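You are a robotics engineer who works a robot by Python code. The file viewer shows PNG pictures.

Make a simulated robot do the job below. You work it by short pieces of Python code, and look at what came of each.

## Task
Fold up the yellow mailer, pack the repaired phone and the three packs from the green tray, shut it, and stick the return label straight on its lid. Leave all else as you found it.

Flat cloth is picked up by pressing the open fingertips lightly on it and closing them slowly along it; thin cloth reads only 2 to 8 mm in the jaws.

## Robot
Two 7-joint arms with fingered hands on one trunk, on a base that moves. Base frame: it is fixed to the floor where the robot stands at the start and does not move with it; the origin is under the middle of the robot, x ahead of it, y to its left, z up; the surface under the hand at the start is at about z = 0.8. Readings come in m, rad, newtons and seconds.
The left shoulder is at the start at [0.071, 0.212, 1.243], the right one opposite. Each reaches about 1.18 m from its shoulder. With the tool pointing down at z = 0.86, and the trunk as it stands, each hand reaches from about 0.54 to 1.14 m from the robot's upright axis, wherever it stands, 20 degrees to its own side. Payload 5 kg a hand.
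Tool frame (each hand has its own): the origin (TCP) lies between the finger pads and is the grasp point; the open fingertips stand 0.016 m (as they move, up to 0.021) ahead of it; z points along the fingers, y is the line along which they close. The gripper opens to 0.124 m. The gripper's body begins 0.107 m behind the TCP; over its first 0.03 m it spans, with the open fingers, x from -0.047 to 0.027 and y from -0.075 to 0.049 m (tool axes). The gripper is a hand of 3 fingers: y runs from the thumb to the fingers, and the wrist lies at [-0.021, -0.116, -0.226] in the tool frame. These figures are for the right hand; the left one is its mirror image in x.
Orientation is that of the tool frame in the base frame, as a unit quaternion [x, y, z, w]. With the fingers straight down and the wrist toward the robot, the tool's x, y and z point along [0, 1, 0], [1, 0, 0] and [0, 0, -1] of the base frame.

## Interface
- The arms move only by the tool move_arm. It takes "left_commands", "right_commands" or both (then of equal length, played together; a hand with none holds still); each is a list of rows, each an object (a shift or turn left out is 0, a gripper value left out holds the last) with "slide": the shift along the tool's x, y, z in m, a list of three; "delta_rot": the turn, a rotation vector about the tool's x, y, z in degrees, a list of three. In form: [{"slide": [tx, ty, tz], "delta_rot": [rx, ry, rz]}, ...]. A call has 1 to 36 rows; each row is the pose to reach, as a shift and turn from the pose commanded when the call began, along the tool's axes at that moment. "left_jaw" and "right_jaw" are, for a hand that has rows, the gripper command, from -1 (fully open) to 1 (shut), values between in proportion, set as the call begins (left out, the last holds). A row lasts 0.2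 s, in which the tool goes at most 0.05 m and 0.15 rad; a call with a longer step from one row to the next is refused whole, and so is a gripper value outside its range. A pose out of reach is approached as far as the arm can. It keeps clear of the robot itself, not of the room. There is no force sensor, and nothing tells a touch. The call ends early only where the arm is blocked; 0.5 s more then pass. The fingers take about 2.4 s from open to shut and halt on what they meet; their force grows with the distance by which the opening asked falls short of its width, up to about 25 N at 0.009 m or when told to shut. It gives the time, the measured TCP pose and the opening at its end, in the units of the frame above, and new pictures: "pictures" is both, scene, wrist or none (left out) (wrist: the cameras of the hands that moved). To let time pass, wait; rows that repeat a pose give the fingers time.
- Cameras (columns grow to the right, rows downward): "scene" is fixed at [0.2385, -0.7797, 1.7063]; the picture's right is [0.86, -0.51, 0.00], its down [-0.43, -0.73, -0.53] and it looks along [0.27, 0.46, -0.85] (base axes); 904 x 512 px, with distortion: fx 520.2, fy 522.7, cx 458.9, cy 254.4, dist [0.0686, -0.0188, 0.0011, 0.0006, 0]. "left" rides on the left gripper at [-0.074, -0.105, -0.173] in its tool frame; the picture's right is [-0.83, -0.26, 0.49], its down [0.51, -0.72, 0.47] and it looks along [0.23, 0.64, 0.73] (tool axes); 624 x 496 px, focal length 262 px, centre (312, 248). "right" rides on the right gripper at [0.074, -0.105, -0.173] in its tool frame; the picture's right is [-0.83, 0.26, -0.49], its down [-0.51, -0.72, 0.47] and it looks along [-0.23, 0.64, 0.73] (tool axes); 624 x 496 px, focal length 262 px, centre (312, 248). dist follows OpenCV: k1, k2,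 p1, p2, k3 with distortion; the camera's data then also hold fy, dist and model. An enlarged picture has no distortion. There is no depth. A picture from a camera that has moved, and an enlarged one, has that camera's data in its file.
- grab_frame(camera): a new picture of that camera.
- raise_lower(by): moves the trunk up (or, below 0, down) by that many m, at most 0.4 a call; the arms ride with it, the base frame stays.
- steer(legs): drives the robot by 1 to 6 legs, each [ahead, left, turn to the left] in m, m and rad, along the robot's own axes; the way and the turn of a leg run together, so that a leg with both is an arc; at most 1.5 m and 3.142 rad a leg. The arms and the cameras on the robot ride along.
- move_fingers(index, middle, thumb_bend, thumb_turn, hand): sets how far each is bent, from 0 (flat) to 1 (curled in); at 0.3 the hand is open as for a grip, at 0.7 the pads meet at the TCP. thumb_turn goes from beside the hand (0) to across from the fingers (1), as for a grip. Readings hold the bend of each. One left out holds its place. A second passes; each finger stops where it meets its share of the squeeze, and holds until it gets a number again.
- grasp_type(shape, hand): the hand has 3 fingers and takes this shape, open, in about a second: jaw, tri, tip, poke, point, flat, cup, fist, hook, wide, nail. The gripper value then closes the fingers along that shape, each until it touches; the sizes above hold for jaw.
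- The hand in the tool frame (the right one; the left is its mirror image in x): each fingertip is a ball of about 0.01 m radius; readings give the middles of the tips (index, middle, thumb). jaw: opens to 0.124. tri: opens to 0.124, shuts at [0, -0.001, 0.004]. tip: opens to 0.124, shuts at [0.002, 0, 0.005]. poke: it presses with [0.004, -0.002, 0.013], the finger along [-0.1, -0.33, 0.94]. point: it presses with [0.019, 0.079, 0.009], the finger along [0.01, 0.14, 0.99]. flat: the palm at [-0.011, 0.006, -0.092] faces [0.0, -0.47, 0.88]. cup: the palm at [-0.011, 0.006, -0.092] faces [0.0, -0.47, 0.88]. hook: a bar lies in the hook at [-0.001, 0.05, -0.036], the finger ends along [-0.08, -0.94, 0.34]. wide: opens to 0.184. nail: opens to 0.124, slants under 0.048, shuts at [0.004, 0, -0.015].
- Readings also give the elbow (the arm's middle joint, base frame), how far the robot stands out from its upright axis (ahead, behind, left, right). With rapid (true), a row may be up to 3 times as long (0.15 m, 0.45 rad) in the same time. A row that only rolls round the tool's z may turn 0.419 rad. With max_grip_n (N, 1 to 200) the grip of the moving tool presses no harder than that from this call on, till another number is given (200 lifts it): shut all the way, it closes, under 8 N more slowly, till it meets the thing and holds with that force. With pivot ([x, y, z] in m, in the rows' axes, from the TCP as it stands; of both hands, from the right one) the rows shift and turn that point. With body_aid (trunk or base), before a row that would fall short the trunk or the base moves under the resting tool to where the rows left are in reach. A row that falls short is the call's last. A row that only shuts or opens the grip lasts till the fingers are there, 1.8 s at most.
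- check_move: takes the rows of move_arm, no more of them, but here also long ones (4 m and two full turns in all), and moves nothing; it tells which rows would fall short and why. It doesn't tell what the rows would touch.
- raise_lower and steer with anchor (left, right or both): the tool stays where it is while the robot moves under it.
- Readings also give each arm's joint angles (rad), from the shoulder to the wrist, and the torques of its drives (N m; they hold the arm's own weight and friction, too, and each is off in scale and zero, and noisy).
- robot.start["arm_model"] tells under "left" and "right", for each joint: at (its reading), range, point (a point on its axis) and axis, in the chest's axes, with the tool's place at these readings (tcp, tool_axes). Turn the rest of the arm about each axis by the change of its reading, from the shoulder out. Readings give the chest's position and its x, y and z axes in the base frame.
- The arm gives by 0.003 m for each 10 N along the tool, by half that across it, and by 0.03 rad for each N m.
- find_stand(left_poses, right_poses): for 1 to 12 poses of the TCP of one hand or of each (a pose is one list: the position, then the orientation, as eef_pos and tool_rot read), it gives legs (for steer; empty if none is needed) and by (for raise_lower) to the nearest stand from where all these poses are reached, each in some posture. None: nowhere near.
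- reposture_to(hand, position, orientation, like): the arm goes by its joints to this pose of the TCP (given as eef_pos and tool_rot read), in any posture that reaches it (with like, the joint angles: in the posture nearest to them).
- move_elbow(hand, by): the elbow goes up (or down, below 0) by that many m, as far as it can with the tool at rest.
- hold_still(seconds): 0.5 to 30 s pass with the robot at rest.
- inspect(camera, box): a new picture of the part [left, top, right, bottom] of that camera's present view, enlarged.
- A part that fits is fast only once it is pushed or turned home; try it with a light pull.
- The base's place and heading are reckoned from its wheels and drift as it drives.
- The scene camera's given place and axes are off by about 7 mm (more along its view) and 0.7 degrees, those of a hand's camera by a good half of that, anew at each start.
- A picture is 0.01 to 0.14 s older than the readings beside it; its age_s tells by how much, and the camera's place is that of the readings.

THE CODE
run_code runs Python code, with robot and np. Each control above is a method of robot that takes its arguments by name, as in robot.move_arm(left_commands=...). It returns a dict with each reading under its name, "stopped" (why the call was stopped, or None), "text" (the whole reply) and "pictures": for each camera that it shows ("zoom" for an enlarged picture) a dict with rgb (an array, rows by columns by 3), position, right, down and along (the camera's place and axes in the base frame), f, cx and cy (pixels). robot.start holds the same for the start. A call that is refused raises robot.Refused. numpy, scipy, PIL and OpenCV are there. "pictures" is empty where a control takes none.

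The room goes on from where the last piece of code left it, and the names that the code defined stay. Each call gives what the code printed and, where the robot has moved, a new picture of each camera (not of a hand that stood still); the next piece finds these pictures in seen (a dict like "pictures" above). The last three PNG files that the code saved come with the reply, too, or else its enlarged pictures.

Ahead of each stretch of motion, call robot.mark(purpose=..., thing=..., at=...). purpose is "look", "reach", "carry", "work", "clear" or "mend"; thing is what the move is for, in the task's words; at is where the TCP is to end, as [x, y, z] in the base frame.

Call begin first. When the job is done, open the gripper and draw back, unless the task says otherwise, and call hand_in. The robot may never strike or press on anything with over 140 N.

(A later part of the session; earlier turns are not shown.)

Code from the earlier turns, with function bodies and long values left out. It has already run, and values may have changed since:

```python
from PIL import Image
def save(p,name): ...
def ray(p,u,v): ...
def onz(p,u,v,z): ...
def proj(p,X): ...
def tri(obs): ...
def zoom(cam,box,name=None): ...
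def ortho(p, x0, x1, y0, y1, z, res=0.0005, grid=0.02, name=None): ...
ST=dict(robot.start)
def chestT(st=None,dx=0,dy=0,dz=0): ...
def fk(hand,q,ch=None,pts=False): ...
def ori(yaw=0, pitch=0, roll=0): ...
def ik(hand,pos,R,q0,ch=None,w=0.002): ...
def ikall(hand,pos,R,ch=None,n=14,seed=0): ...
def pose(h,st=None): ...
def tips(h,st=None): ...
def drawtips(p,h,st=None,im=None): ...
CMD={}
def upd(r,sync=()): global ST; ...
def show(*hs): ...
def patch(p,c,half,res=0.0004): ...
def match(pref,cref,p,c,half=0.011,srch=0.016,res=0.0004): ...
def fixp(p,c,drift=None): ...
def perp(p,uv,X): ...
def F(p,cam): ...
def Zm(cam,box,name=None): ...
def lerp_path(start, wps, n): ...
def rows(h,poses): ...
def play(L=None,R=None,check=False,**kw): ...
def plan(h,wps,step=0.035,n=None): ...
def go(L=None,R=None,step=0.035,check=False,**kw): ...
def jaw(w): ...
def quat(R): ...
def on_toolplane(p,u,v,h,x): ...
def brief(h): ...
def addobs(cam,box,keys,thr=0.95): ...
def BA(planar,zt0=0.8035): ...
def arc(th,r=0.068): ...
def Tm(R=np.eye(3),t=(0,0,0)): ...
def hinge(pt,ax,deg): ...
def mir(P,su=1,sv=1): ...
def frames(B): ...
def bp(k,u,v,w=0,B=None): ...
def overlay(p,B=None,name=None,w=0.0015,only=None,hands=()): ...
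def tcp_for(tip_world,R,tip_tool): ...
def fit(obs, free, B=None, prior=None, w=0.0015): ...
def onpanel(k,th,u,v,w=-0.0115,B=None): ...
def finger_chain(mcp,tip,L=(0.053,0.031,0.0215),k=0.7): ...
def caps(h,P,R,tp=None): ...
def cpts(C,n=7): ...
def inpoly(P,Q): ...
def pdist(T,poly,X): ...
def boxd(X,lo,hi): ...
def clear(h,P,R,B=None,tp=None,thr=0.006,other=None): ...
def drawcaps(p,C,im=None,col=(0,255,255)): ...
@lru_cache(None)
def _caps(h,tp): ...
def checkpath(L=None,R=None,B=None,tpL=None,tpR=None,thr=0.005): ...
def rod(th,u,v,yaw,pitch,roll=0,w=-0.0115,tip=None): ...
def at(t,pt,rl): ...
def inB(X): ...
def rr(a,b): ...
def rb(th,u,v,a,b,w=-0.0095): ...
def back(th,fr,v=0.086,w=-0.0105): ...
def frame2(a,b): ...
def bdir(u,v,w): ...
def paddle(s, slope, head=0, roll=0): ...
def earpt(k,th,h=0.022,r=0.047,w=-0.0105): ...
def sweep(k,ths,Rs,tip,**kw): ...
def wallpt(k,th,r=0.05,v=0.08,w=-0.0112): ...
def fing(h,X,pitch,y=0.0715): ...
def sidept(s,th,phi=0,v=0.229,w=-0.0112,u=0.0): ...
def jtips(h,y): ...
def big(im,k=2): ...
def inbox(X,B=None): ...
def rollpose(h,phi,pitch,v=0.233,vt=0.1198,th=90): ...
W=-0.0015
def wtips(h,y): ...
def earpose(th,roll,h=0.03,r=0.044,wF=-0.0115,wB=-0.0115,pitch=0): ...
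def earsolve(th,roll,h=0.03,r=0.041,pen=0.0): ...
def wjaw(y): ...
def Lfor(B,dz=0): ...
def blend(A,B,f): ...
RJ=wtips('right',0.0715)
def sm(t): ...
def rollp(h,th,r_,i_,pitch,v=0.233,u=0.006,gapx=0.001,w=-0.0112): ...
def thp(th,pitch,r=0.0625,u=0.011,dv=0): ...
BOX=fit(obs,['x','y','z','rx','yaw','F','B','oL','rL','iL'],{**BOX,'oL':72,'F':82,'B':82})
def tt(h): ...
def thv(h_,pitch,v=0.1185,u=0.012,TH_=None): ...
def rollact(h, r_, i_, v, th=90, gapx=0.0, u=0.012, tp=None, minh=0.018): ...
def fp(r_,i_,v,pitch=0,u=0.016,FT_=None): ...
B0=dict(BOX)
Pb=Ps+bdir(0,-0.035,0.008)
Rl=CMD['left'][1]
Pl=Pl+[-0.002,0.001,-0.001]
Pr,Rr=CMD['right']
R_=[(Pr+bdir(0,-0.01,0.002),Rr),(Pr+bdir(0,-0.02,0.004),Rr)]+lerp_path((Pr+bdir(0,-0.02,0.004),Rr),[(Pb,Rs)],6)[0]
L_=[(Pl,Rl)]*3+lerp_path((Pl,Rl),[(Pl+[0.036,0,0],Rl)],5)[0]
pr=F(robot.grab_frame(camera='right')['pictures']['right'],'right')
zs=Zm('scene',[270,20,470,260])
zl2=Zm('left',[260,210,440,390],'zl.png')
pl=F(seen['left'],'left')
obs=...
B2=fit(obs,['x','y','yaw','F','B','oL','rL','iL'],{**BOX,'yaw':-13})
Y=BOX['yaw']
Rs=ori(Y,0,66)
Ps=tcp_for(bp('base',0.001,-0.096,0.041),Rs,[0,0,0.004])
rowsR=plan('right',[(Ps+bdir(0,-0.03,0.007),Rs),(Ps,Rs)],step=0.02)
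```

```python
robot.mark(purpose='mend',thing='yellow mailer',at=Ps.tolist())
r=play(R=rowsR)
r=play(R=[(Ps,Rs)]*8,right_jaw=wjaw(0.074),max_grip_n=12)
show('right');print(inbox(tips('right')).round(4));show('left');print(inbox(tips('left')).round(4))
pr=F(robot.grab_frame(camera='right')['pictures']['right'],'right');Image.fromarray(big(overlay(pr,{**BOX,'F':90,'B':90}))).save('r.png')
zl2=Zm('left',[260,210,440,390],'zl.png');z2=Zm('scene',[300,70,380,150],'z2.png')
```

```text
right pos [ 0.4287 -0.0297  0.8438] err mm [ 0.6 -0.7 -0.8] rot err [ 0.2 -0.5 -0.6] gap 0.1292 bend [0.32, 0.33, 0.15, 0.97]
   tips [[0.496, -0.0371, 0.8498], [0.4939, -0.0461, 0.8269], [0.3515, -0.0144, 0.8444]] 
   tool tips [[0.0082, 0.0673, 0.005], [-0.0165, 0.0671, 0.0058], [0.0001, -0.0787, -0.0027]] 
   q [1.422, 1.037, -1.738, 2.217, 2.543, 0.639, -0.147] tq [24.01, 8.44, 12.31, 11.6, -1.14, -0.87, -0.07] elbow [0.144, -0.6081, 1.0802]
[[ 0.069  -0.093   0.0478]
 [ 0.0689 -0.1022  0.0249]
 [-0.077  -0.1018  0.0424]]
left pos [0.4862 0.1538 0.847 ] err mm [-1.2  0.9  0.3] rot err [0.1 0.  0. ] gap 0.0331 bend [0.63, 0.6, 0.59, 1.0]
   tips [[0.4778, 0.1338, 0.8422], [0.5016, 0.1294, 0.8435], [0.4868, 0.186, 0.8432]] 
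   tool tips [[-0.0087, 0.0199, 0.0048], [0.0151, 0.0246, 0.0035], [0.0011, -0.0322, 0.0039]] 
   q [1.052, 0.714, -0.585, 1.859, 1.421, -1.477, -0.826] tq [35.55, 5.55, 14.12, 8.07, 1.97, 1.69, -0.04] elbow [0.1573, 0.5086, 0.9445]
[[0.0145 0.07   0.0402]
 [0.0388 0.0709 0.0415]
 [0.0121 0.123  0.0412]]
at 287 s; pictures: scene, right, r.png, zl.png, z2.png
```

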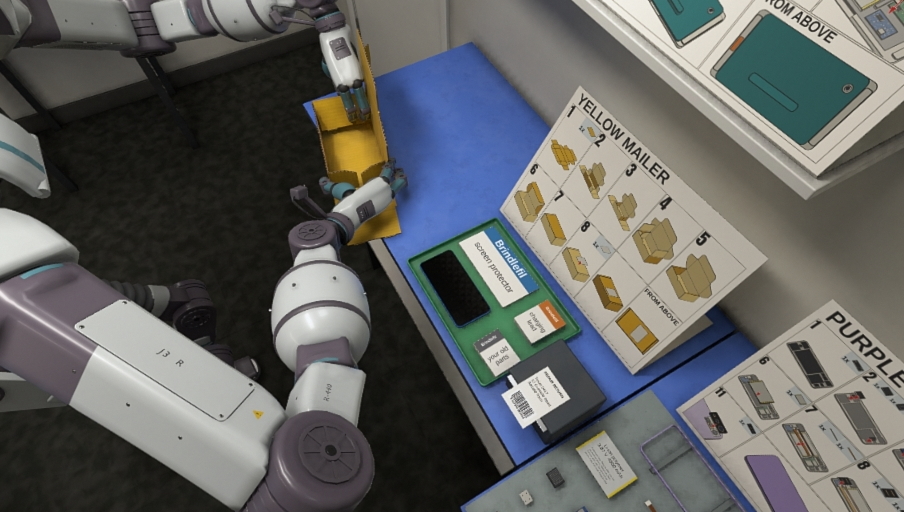

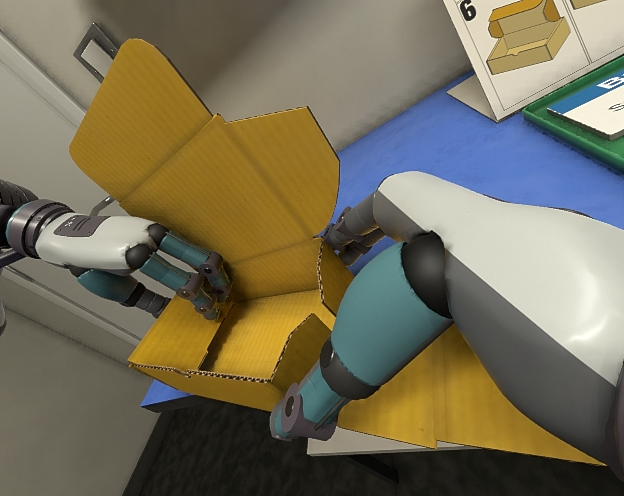

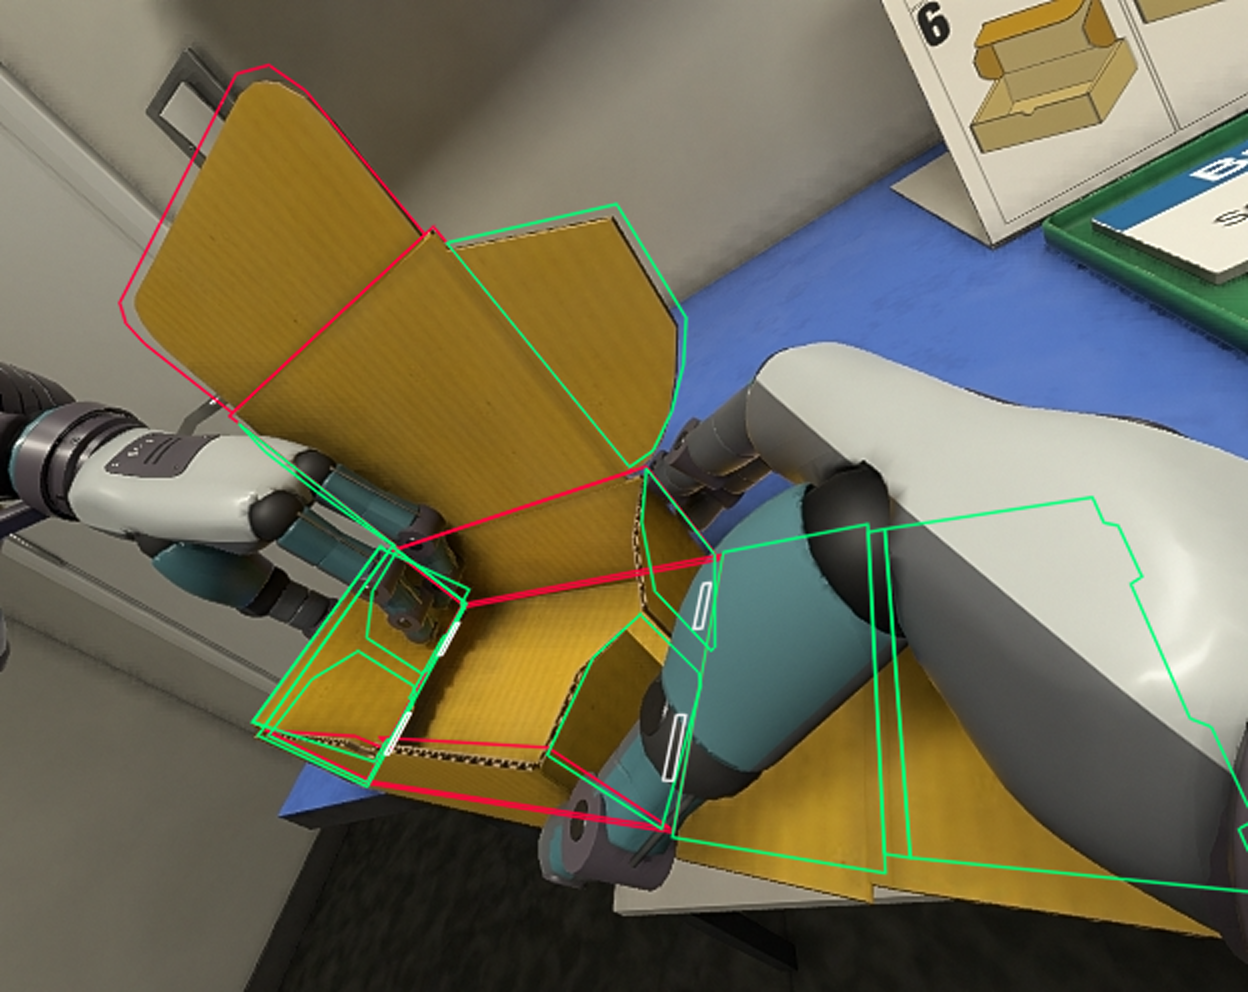

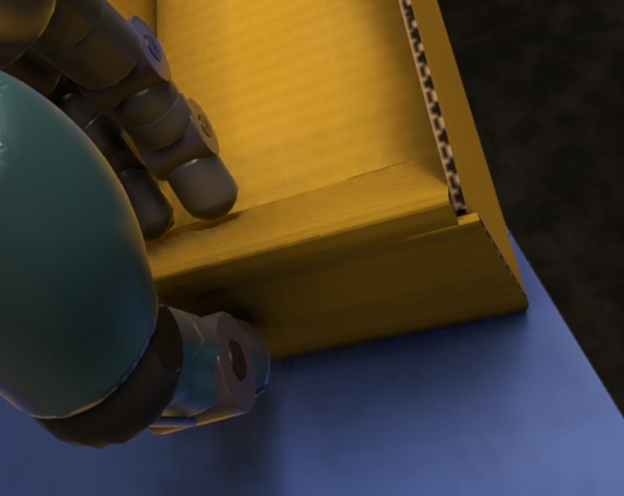

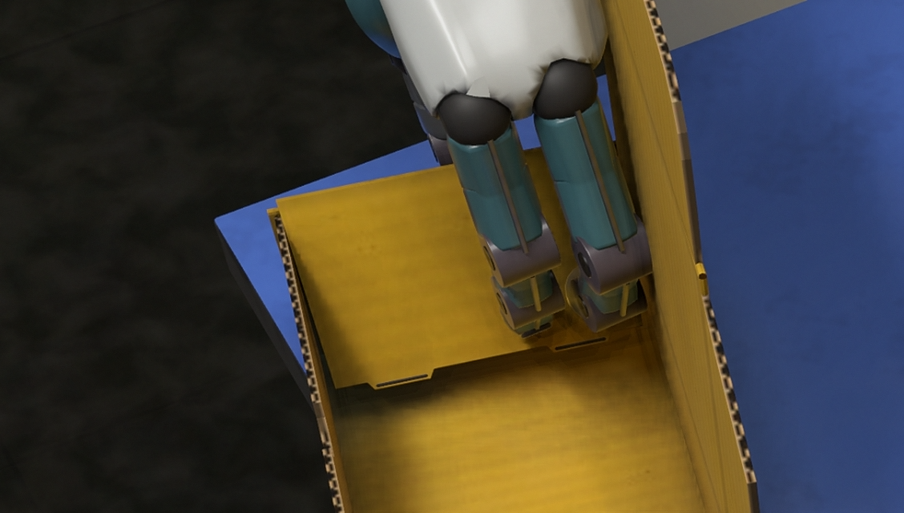

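```python
BOX.update(F=91,B=90,x=BOX['x']-0.002,yaw=BOX['yaw']-0.8);Y=BOX['yaw']
print(inbox(pose('left')[0]))
L=[(bp('base',u,v,h_),ori(Y-90+dy,0)) for u,v,h_,dy in((0.0185,0.094,0.042,10),(0.017,0.097,0.038,7),(0.0155,0.100,0.035,4),(0.014,0.102,0.033,1),(0.014,0.103,0.032,0),(0.014,0.103,0.032,0),(0.014,0.103,0.032,0))]
robot.mark(purpose='mend',thing='yellow mailer',at=L[-1][0].tolist())
r=play(L=L,left_jaw=1.0,max_grip_n=200)
show('left');print(inbox(tips('left')).round(4));show('right')
zl2=Zm('left',[260,210,440,390],'zl.png');za=Zm('right',[120,240,260,400],'za.png');zb=Zm('right',[170,310,235,375],'zb.png')
```

```text
[[0.0191 0.0921 0.045 ]]
left pos [0.4843 0.1626 0.8407] err mm [ 0.6 -3.   6.7] rot err [0.  0.  0.3] gap 0.0174 bend [0.7, 0.7, 0.63, 1.0]
   tips [[0.4734, 0.1539, 0.838], [0.4952, 0.1468, 0.8389], [0.4858, 0.1786, 0.8399]] 
   tool tips [[-0.0087, 0.0109, 0.0027], [0.0141, 0.013, 0.0018], [-0.0021, -0.0159, 0.0008]] 
   q [1.094, 0.702, -0.616, 1.78, 1.517, -1.58, -1.061] tq [27.42, 5.99, 7.57, 7.51, 1.01, -0.25, -0.13] elbow [0.1717, 0.5042, 0.9542]
[[0.0066 0.0893 0.036 ]
 [0.0294 0.0873 0.0369]
 [0.013  0.1161 0.0379]]
right pos [ 0.4283 -0.0317  0.8436] err mm [ 0.2 -2.7 -1. ] rot err [ 0.3 -0.2 -0.5] gap 0.1264 bend [0.32, 0.33, 0.38, 0.97]
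   tips [[0.4956, -0.039, 0.8492], [0.4935, -0.048, 0.8263], [0.3502, -0.015, 0.844]] 
   tool tips [[0.0082, 0.0673, 0.005], [-0.0165, 0.0671, 0.0058], [0.0001, -0.0799, -0.0013]] 
   q [1.422, 1.037, -1.74, 2.217, 2.545, 0.634, -0.145] tq [25.85, 8.89, 13.88, 12.19, -1.31, -0.57, -0.15] elbow [0.144, -0.6081, 1.0802]
at 288 s; pictures: scene, left, zl.png, za.png, zb.png
```

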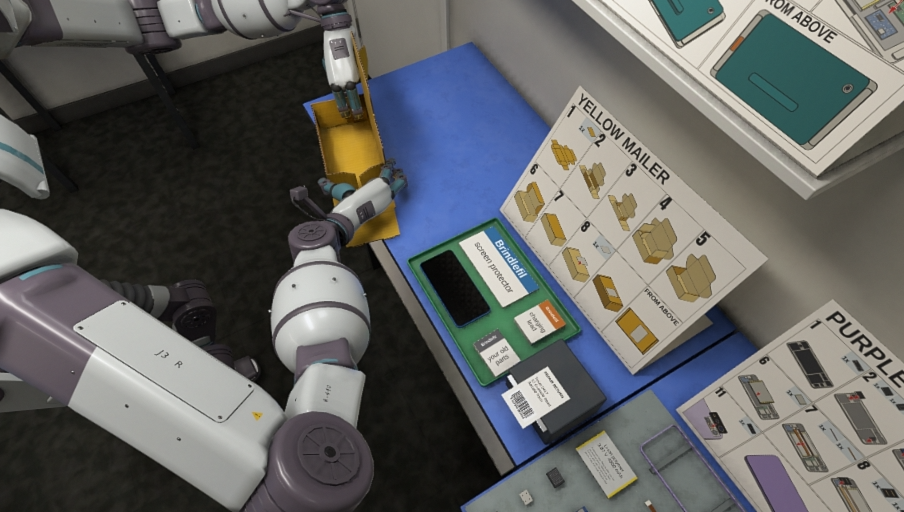

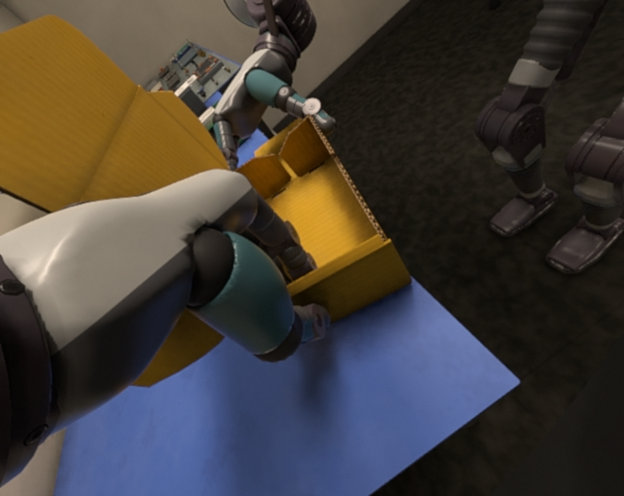

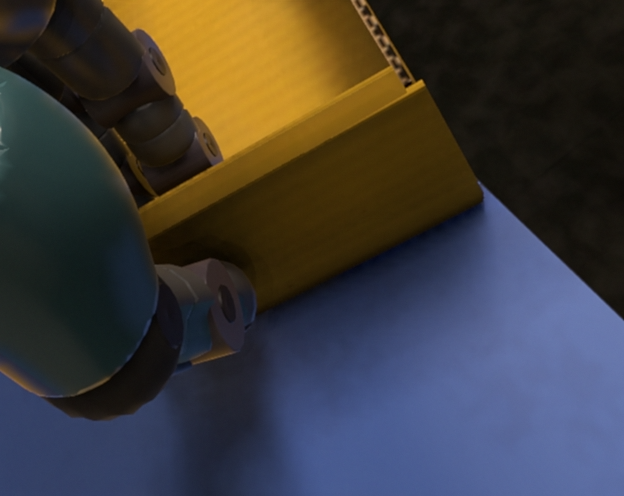

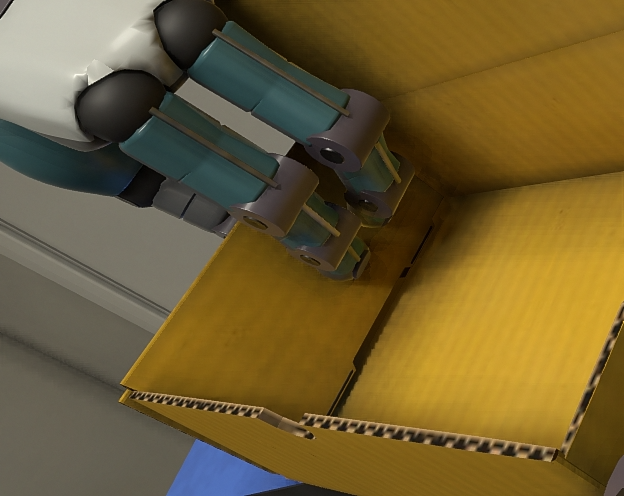

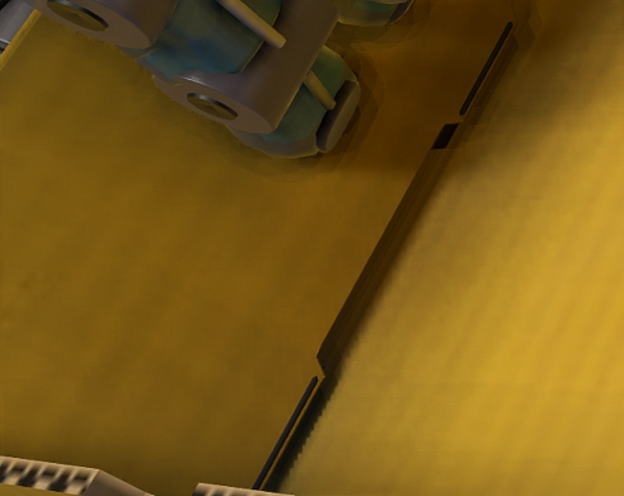

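```python
upd(robot.hold_still(seconds=0.5));show('left');show('right')
zb=Zm('right',[170,295,245,370],'zb.png');zl2=Zm('left',[340,220,420,300],'zl.png');z2=Zm('scene',[305,85,375,135],'z2.png');pr=F(robot.grab_frame(camera='right')['pictures']['right'],'right')
```

```text
left pos [0.4843 0.1627 0.8407] err mm [ 0.6 -2.9  6.7] rot err [0.  0.  0.3] gap 0.0174 bend [0.7, 0.7, 0.63, 1.0]
   tips [[0.4734, 0.154, 0.838], [0.4952, 0.1469, 0.8389], [0.4858, 0.1787, 0.8399]] 
   tool tips [[-0.0087, 0.0109, 0.0027], [0.0141, 0.013, 0.0018], [-0.0021, -0.0159, 0.0008]] 
   q [1.094, 0.702, -0.616, 1.78, 1.517, -1.58, -1.061] tq [28.04, 7.06, 6.63, 6.37, 0.91, -0.14, -0.2] elbow [0.1717, 0.5042, 0.9542]
right pos [ 0.4283 -0.0316  0.8436] err mm [ 0.2 -2.6 -1. ] rot err [ 0.3 -0.2 -0.5] gap 0.1264 bend [0.32, 0.33, 0.38, 0.97]
   tips [[0.4956, -0.0389, 0.8492], [0.4935, -0.0479, 0.8263], [0.3502, -0.0149, 0.844]] 
   tool tips [[0.0082, 0.0673, 0.005], [-0.0165, 0.0671, 0.0058], [0.0001, -0.0799, -0.0013]] 
   q [1.422, 1.037, -1.74, 2.217, 2.545, 0.634, -0.145] tq [25.23, 8.71, 14.81, 11.92, -1.44, -0.67, -0.02] elbow [0.144, -0.6081, 1.0802]
at 289 s; pictures: scene, zb.png, zl.png, z2.png
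```

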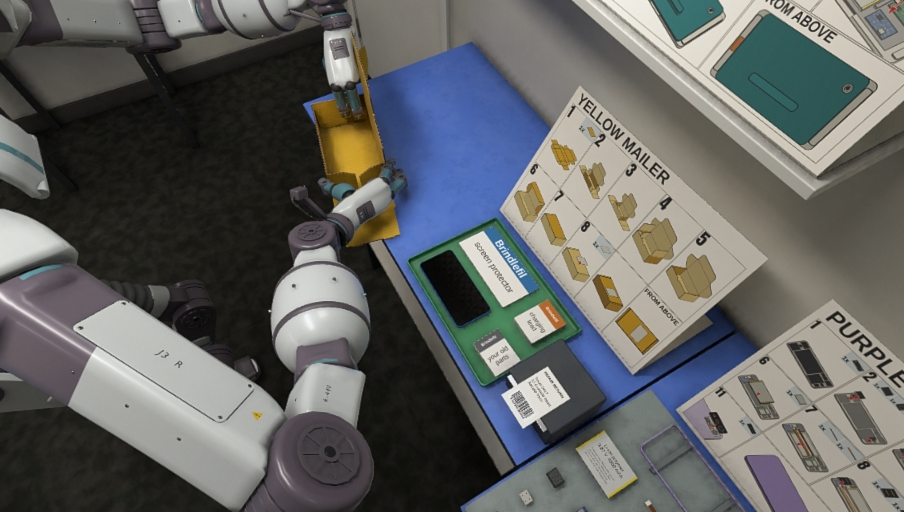

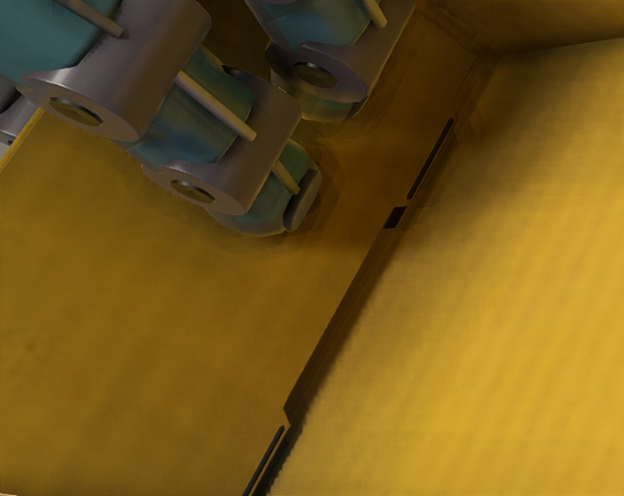

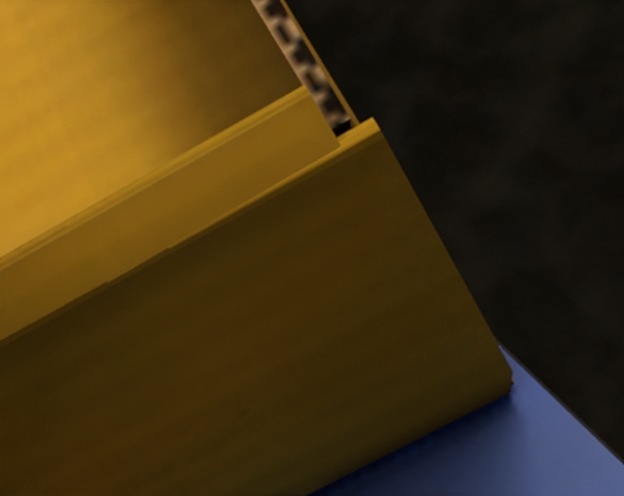

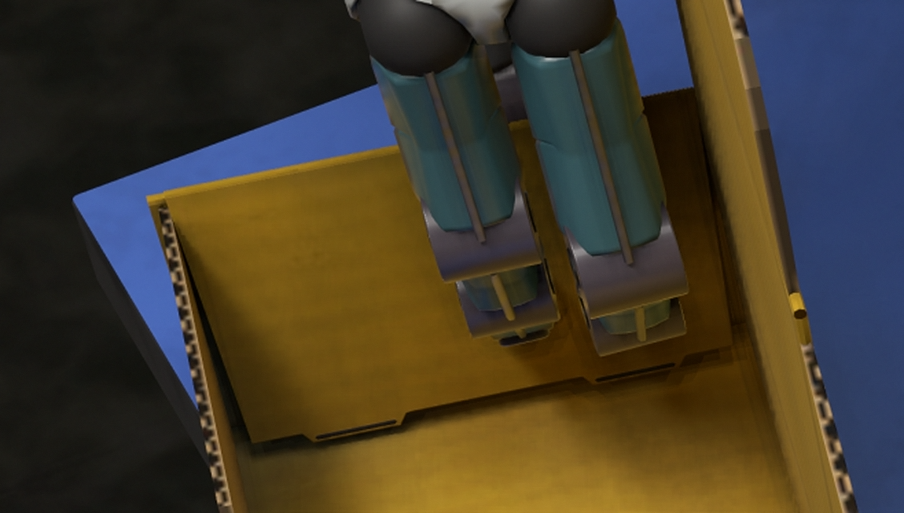

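```python
obs=[(zl2,'oL',-0.063,0.1075,513,384,W),(zl2,'oL',-0.063,0.1765,381,128,W),(zl2,'iL',-0.0585,0.183,307,87,W),
(z2,'oL',-0.063,0.1765,146,198,W),(z2,'iL',-0.0585,0.183,165,196,W),(z2,'iL',-0.0555,0.2485,251,442,W),(z2,'iL',0.0555,0.2485,733,347,W),(z2,'lid',0.2485,-0.0975,797,300,0),(z2,'F',-0.1295,0.105,164,207,0),
(zb,'iL',-0.02,0.2485,285,412,W),(zb,'base',0.02,0.099,395,227,0.0015),(pr,'F',-0.1295,-0.105,276,382,0),(pr,'oR',-0.063,-0.1765,436,446,0.0015)]
B2=fit(obs,['x','y','yaw','F','B','oL','rL','iL'],{**BOX,'rL':55,'iL':117})
BOX.update(B2);Y=BOX['yaw'];print(inbox(bp('iL',0,0.183)),inbox(bp('iL',0,0.2515)),inbox(tips('left')).round(4))
IT=np.array([0.0085,0.0715,0.005]);Rp=ori(Y,-8,14)
def pressp(h_,u=-0.034,v=0.101): return (tcp_for(bp('base',u,v,h_),Rp,IT),Rp)
print(clear('right',*pressp(0.085),BOX,RJ,0.02,caps('left',*pose('left'))),ik('right',*pressp(0.085),ST['right_joint angles'])[0].round(2))
wR=[(Ps+bdir(0,-0.04,0.02),Rs),(bp('base',-0.07,-0.12,0.115),ori(Y,0,45)),(bp('base',-0.115,0.02,0.115),ori(Y,-6,20)),pressp(0.102)]
rowsR=[(Ps,Rs)]*2+plan('right',wR,step=0.04);print(len(rowsR))
for i,x in enumerate(rowsR):
    c=clear('right',*x,BOX,wtips('right',0.085),0.012,caps('left',*pose('left')))
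    if c: print(i,c)
play(R=rowsR,check=True)
```

```text
{'x': 0.4452, 'y': 0.0706, 'yaw': -12.9564, 'F': 91.9082, 'B': 91.7875, 'oL': 88.8629, 'rL': 71.0927, 'iL': 101.1346} res mm [0.9 0.1 1.3 3.1 0.8 0.7 1.5 1.3 1.3 1.5 0.9 4.3 1. ]
[[-0.      0.1028  0.0712]] [[-0.      0.0922  0.0035]] [[0.0087 0.0876 0.036 ]
 [0.0315 0.0856 0.0369]
 [0.0153 0.1144 0.0379]]
{'idx3~F': 18.6, 'mid3~F': 15.8, 'idx3~eFL': 9.9, 'mid3~eFL': 19.8, 'idx3~oL': 6.0, 'idx3~rL': 2.1, 'mid3~rL': 14.7, 'idx3~iL': 2.1, 'mid3~iL': 14.7, 'mid1~other': 19.5, 'mid2~other': 20.0} [ 0.73 -0.18 -0.78  2.18  2.86  2.   -2.23]
12
0 {'th3~F': 8.0, 'th3~eFR': 8.0}
1 {'th3~F': 8.0, 'th3~eFR': 8.0}
3 {'idx2~dR': 11.1, 'idx3~dR': 11.0}
4 {'idx1~dR': 9.5, 'idx2~dR': -5.0, 'idx3~dR': -7.5, 'mid2~dR': 9.6, 'mid3~dR': 5.2}
10 {'idx1~other': 11.7, 'idx2~other': 2.4, 'idx3~other': 3.6}
11 {'idx1~other': 3.9, 'idx2~other': 1.4, 'idx3~other': 6.4, 'mid1~other': 3.7, 'mid2~other': -0.6, 'mid3~other': 3.0}
right hand would fall short: row 6, 7, 8, 9, 10, 11, 12 (row 6: joint 3, 4, 5 at its end (1 is at the shoulder); short by 0.004 m and 0.017 rad; another posture of the arm reaches the last pose; with body_aid the robot looks for a place from which the rows are in reach)
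right fingertips at the last pose, as now bent (base frame): [[0.431, 0.177, 0.904], [0.425, 0.154, 0.898], [0.286, 0.195, 0.928]]
at 289 s; pictures: scene
```

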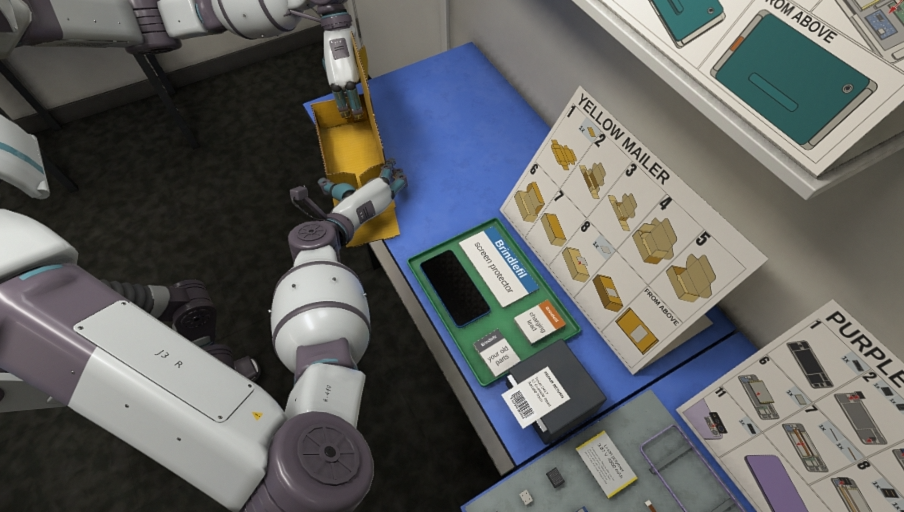

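```python
for dy,pt,ro,u in ((30,0,8,-0.04),(45,5,0,-0.042),(45,10,-5,-0.042),(60,10,-10,-0.045),(20,0,12,-0.04)):
    Rp=ori(Y+dy,pt,ro)
    print(dy,pt,ro,clear('right',*pressp(0.085,u),BOX,RJ,0.016,caps('left',*pose('left'))),clear('right',*pressp(0.10,u-0.004),BOX,RJ,0.012,caps('left',*pose('left'))),[x.round(2) for x in [ik('right',*pressp(0.085,u),[1.4,0.6,-1.2,1.9,0.9,-1.0,0.9])[0]]])
```

```text
30 0 8 {'idx3~F': 13.9, 'idx3~eFL': 9.4, 'idx3~oL': 6.0, 'idx3~rL': 2.1, 'mid3~rL': 13.1, 'idx3~iL': 2.1, 'mid3~iL': 13.1, 'mid1~other': 14.5, 'mid2~other': 15.0} {} [array([ 1.41,  0.38, -1.34,  2.26,  0.47, -1.64,  1.34])]
45 5 0 {'idx3~F': 12.4, 'idx3~eFL': 9.2, 'idx3~oL': 6.0, 'idx3~rL': 2.1, 'mid3~rL': 11.6, 'idx3~iL': 2.1, 'mid3~iL': 11.6, 'mid1~other': 14.6, 'mid2~other': 14.8} {} [array([ 1.44,  0.44, -1.38,  2.28,  0.44, -1.51,  1.08])]
45 10 -5 {'idx3~F': 12.4, 'idx3~eFL': 9.2, 'idx3~oL': 6.0, 'idx3~rL': 2.1, 'mid3~rL': 12.9, 'idx3~iL': 2.1, 'mid3~iL': 12.9} {} [array([ 1.41,  0.43, -1.43,  2.3 ,  0.27, -1.54,  1.06])]
60 10 -10 {'idx3~F': 10.4, 'idx3~eFL': 8.9, 'idx3~oL': 6.0, 'idx3~rL': 2.1, 'mid3~rL': 10.8, 'idx3~iL': 2.1, 'mid3~iL': 10.8} {} [array([ 1.46,  0.52, -1.43,  2.3 ,  0.37, -1.33,  0.8 ])]
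20 0 12 {'idx3~F': 13.9, 'idx3~eFL': 9.4, 'idx3~oL': 6.0, 'idx3~rL': 2.1, 'mid3~rL': 13.8, 'idx3~iL': 2.1, 'mid3~iL': 13.8} {} [array([ 1.35,  0.34, -1.32,  2.26,  0.38, -1.73,  1.49])]
at 289 s; pictures: none, as the robot has not moved
```

```python
IT=np.array([0.0085,0.040,0.005]);RT=wtips('right',0.04);Rp=ori(Y+58,6,-6)
print(clear('right',*pressp(0.085,-0.043),BOX,RT,0.016,caps('left',*pose('left'))),ik('right',*pressp(0.085,-0.043),[1.4,0.6,-1.2,1.9,0.9,-1.0,0.9])[0].round(2))
wA=[(Ps+bdir(0,-0.045,0.018),Rs),(bp('base',-0.005,-0.19,0.085),ori(Y+28,0,62))]
wB=[(bp('base',-0.05,-0.14,0.12),ori(Y+48,0,42)),(bp('base',-0.075,0.0,0.125),ori(Y+58,4,8)),pressp(0.103,-0.046)]
rA=[(Ps,Rs)]*2+plan('right',wA,step=0.035);rB=lerp_path(wA[-1],wB,11)[0];print(len(rA))
for i,x in enumerate(rA+rB):
    c=clear('right',*x,BOX,wtips('right',0.088 if i<len(rA) else max(0.04,0.088-0.006*(i-len(rA)+1))),0.012,caps('left',*pose('left')))
    if c: print(i,c)
r=play(R=rA+rB,check=True)
```

```text
{'idx3~F': 11.7, 'th3~F': 9.1, 'idx3~eFL': 9.1, 'idx3~oL': 6.0, 'mid3~oL': 16.0, 'idx3~rL': 2.1, 'mid3~rL': 10.1, 'idx3~iL': 2.1, 'mid3~iL': 10.1, 'mid1~other': 2.6, 'mid2~other': 3.5} [ 1.52  0.45 -1.41  2.2   0.51 -1.35  0.84]
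8
0 {'th3~F': 11.2, 'th3~eFR': 11.2}
1 {'th3~F': 11.2, 'th3~eFR': 11.2}
6 {'idx3~dR': 10.2}
7 {'idx3~dR': 5.1}
8 {'idx1~dR': 11.1, 'idx2~dR': -9.5, 'idx3~dR': -11.3, 'mid2~dR': 11.7, 'mid3~dR': 6.0}
9 {'idx1~dR': 0.2, 'idx2~dR': 0.5, 'idx3~dR': 6.5, 'mid1~dR': 5.1, 'mid2~dR': -1.0, 'mid3~dR': 0.2}
10 {'mid1~dR': 7.4, 'mid2~dR': 9.3}
11 {'mid1~dR': 11.4}
17 {'mid1~other': 5.8, 'mid2~other': 2.1, 'mid3~other': 5.3}
18 {'mid1~other': 2.8, 'mid2~other': 3.3, 'mid3~other': 10.8}
every row is in reach
right fingertips at the last pose, as now bent (base frame): [[0.442, 0.198, 0.908], [0.459, 0.181, 0.91], [0.345, 0.088, 0.899]]
at 289 s; pictures: scene
```

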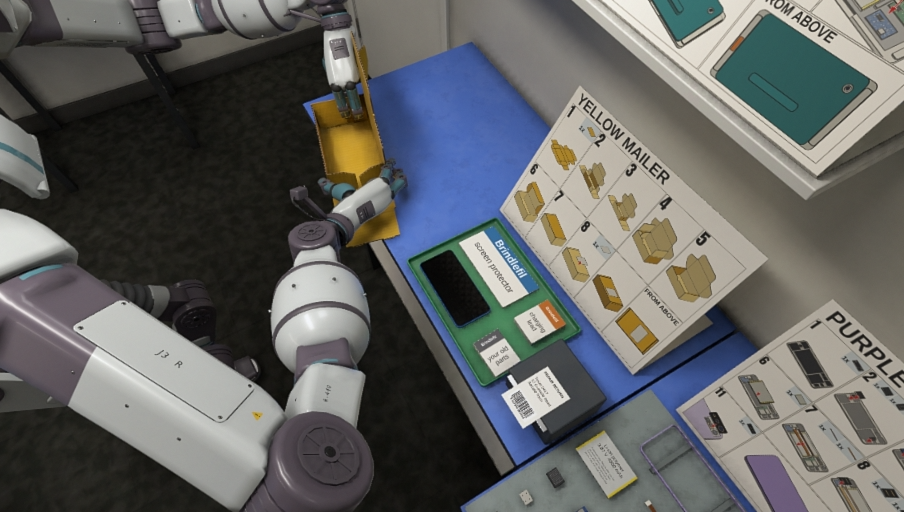

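```python
IT=np.array([0.0085,0.046,0.005]);RT=wtips('right',0.046);Rp=ori(Y+54,8,-13)
print(clear('right',*pressp(0.085,-0.043),BOX,RT,0.016,caps('left',*pose('left'))),ik('right',*pressp(0.085,-0.043),[1.4,0.6,-1.2,1.9,0.9,-1.0,0.9])[0].round(2))
wA=[(Ps+bdir(0,-0.05,0.018),Rs),(bp('base',-0.02,-0.21,0.085),ori(Y+28,0,62))]
wB=[(bp('base',-0.08,-0.17,0.12),ori(Y+46,0,44)),(bp('base',-0.09,0.0,0.125),ori(Y+54,6,6)),pressp(0.101,-0.046)]
rA=[(Ps,Rs)]*2+plan('right',wA,step=0.038);rB=lerp_path(wA[-1],wB,12)[0];print(len(rA))
for i,x in enumerate(rA+rB):
    c=clear('right',*x,BOX,wtips('right',0.088 if i<len(rA) else max(0.046,0.088-0.006*(i-len(rA)+1))),0.012,caps('left',*pose('left')))
    if c: print(i,c)
r=play(R=rA+rB,check=True)
```

```text
{'idx3~F': 11.7, 'idx3~eFL': 9.1, 'idx3~oL': 6.0, 'idx3~rL': 2.1, 'mid3~rL': 13.0, 'idx3~iL': 2.1, 'mid3~iL': 13.0, 'mid1~other': 9.7, 'mid2~other': 10.2} [ 1.52  0.41 -1.47  2.24  0.36 -1.49  0.9 ]
8
0 {'th3~F': 11.2, 'th3~eFR': 11.2}
1 {'th3~F': 11.2, 'th3~eFR': 11.2}
18 {'mid2~other': 8.8, 'mid3~other': 10.3}
19 {'mid1~other': 11.5, 'mid2~other': 9.4}
every row is in reach
right fingertips at the last pose, as now bent (base frame): [[0.439, 0.193, 0.906], [0.454, 0.175, 0.911], [0.336, 0.088, 0.893]]
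at 289 s; pictures: scene
```

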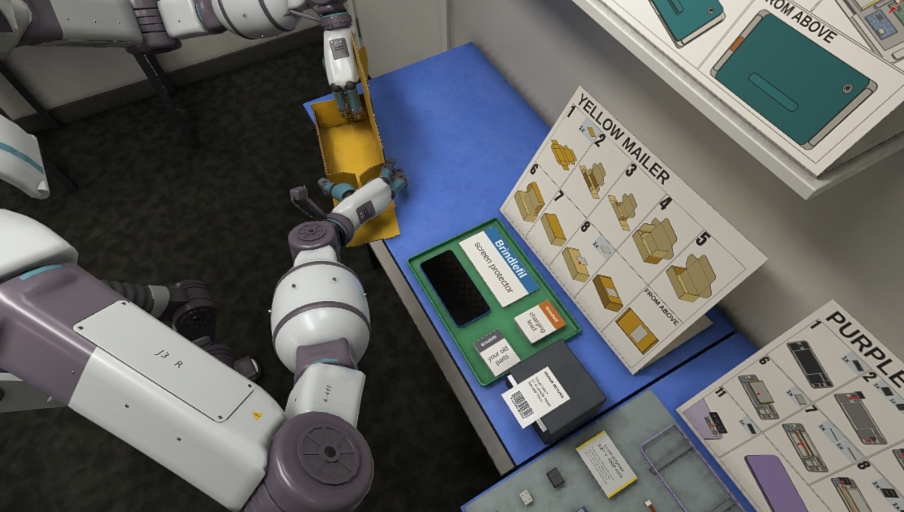

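```python
Pl,_=pose('left');PL=(Pl+[0,0.001,-0.003],CMD['left'][1])
robot.mark(purpose='reach',thing='yellow mailer',at=pressp(0.085,-0.043)[0].tolist())
r=play([PL],rA,right_jaw=wjaw(0.088))
Ph=pressp(0.108,-0.056,0.092)
rB=lerp_path(wA[-1],wB[:2]+[Ph],12)[0]
r=play(R=rB,right_jaw=wjaw(0.046))
show('left');show('right');print(inbox(tips('right')).round(4))
pr=F(robot.grab_frame(camera='right')['pictures']['right'],'right');Image.fromarray(big(overlay(pr))).save('r.png')
zl2=Zm('left',[290,170,450,330]);overlay(zl2,BOX,'zl.png',w=W,only=['oL','rL','F'],hands=('right',));z2=Zm('scene',[290,60,390,160],'z2.png')
```

```text
left pos [0.4841 0.1624 0.8404] err mm [-0.2 -1.3  2.7] rot err [0.1 0.1 0.2] gap 0.0171 bend [0.7, 0.7, 0.63, 1.0]
   tips [[0.4732, 0.1537, 0.8377], [0.4949, 0.1466, 0.8385], [0.4855, 0.1777, 0.8394]] 
   tool tips [[-0.0087, 0.0109, 0.0027], [0.0141, 0.013, 0.0018], [-0.0021, -0.0152, 0.001]] 
   q [1.091, 0.7, -0.621, 1.778, 1.513, -1.58, -1.063] tq [33.08, 4.61, 10.9, 7.86, 1.63, 0.75, -0.19] elbow [0.1732, 0.5021, 0.9534]
right pos [0.3811 0.1356 0.9115] err mm [-1.  -0.3  1. ] rot err [ 0.2 -0.4 -0.1] gap 0.0704 bend [0.47, 0.47, 0.48, 0.99]
   tips [[0.4091, 0.172, 0.9112], [0.4248, 0.1535, 0.9165], [0.3491, 0.1042, 0.9027]] 
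   tool tips [[0.0091, 0.0448, 0.0048], [-0.0157, 0.0445, 0.0051], [-0.0008, -0.0456, 0.0026]] 
   q [1.777, 0.412, -1.676, 2.293, 0.443, -1.447, 1.134] tq [35.8, -0.69, 16.47, 5.43, -1.69, 0.07, 0.35] elbow [0.3588, -0.3732, 1.1248]
[[-0.0579  0.0908  0.1092]
 [-0.0386  0.0763  0.1145]
 [-0.1012  0.0112  0.1007]]
at 294 s; pictures: scene, right, r.png, zl.png, z2.png
```

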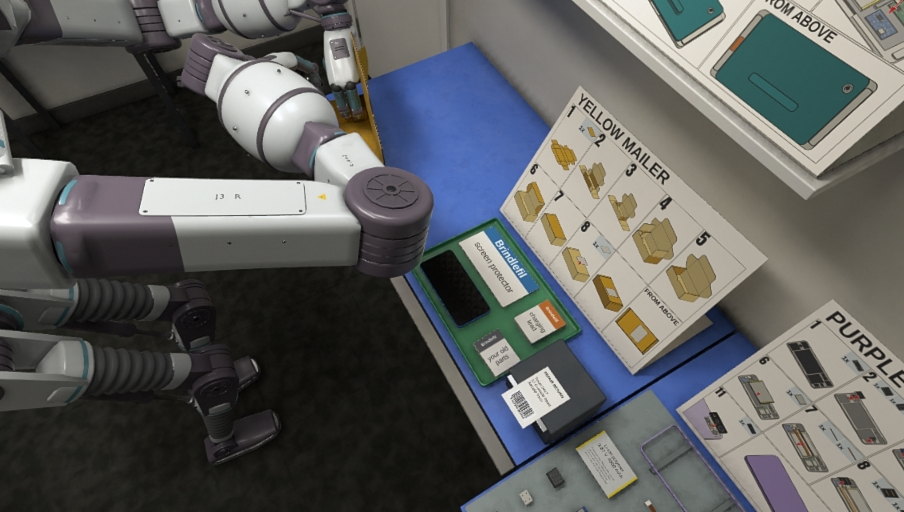

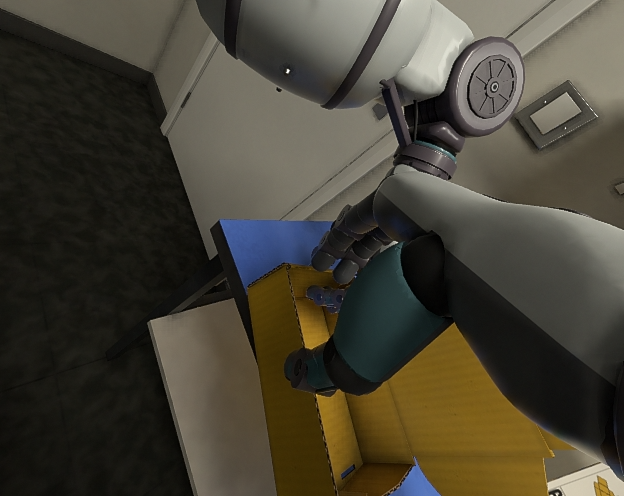

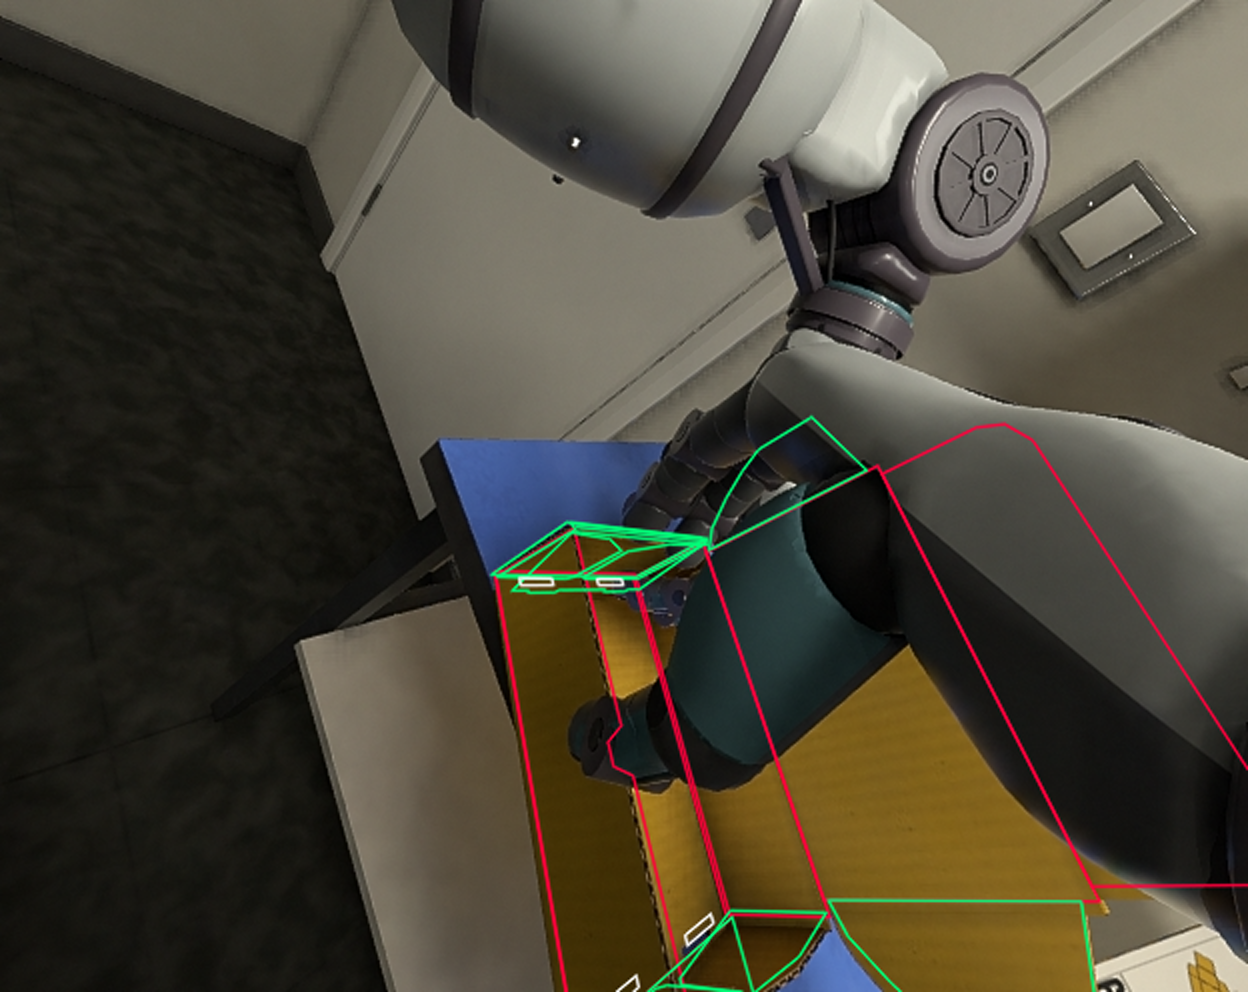

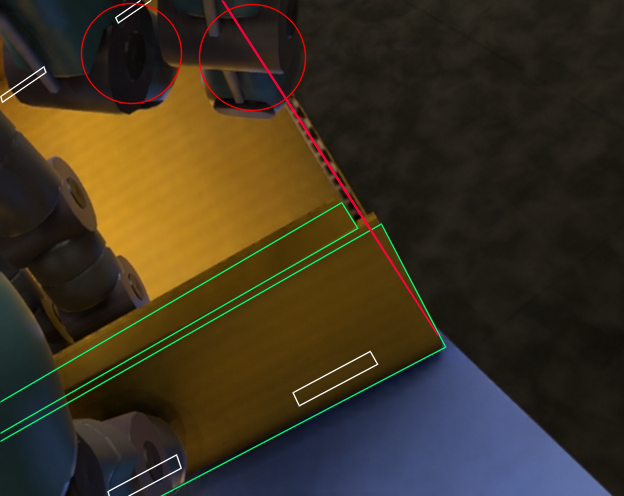

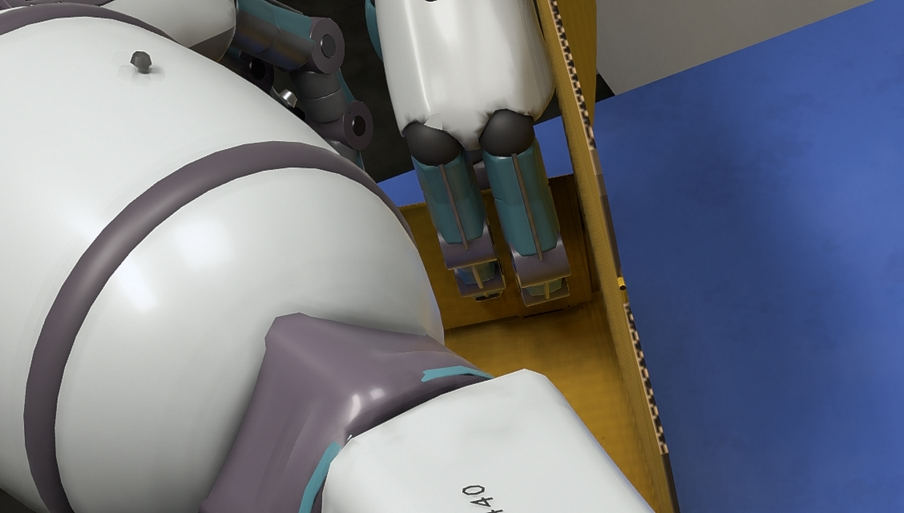

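```python
za=Zm('right',[265,235,345,315],'za.png');overlay(za,BOX,'zo.png',w=0,only=['oL','rL','iL','F'],hands=('right',))
```

```text
at 294 s; pictures: za.png, zo.png
```

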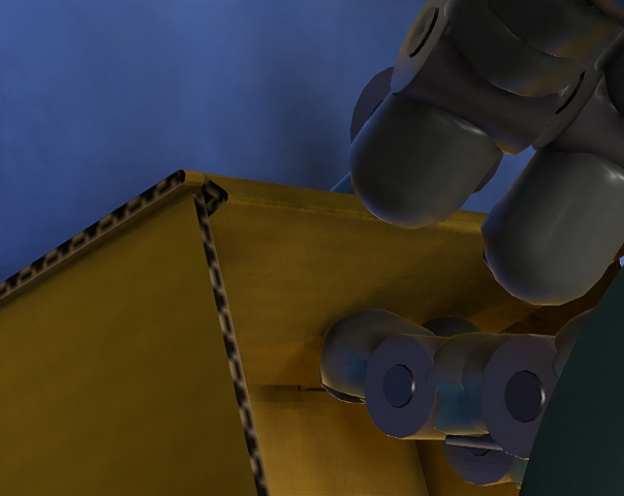

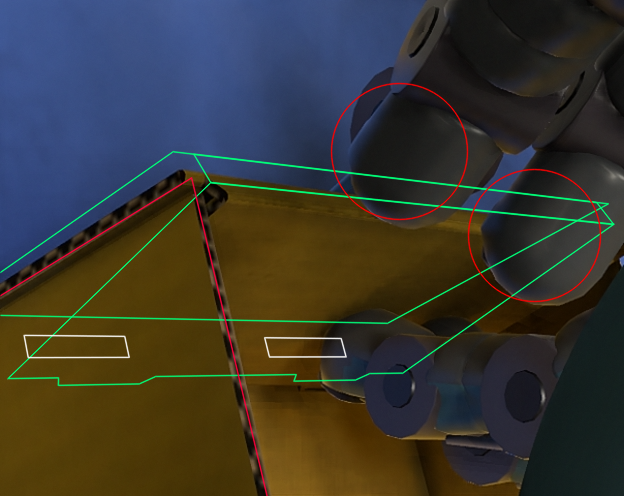

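```python
print(BOX, Y)
show('left'); show('right')
```

```text
{'x': 0.445230051943392, 'y': 0.07057082609833246, 'z': 0.802, 'yaw': -12.956383519211984, 'rx': 0, 'ry': 0, 'F': 91.90818453455987, 'B': 91.78745948286956, 'lid': 0, 'tuck': 0.0, 'eFL': 90, 'eBL': 90, 'oL': 88.86294977307509, 'rL': 71.0927265625724, 'iL': 101.13461686279204, 'dL': -22.773121982049343, 'eFR': 84, 'eBR': 80, 'oR': 0.0, 'rR': 0.0, 'iR': 0, 'dR': -0.8} -12.956383519211984
left pos [0.4841 0.1624 0.8404] err mm [-0.2 -1.3  2.7] rot err [0.1 0.1 0.2] gap 0.0171 bend [0.7, 0.7, 0.63, 1.0]
   tips [[0.4732, 0.1537, 0.8377], [0.4949, 0.1466, 0.8385], [0.4855, 0.1777, 0.8394]] 
   tool tips [[-0.0087, 0.0109, 0.0027], [0.0141, 0.013, 0.0018], [-0.0021, -0.0152, 0.001]] 
   q [1.091, 0.7, -0.621, 1.778, 1.513, -1.58, -1.063] tq [33.08, 4.61, 10.9, 7.86, 1.63, 0.75, -0.19] elbow [0.1732, 0.5021, 0.9534]
right pos [0.3811 0.1356 0.9115] err mm [-1.  -0.3  1. ] rot err [ 0.2 -0.4 -0.1] gap 0.0704 bend [0.47, 0.47, 0.48, 0.99]
   tips [[0.4091, 0.172, 0.9112], [0.4248, 0.1535, 0.9165], [0.3491, 0.1042, 0.9027]] 
   tool tips [[0.0091, 0.0448, 0.0048], [-0.0157, 0.0445, 0.0051], [-0.0008, -0.0456, 0.0026]] 
   q [1.777, 0.412, -1.676, 2.293, 0.443, -1.447, 1.134] tq [35.8, -0.69, 16.47, 5.43, -1.69, 0.07, 0.35] elbow [0.3588, -0.3732, 1.1248]
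at 294 s; pictures: none, as the robot has not moved
```

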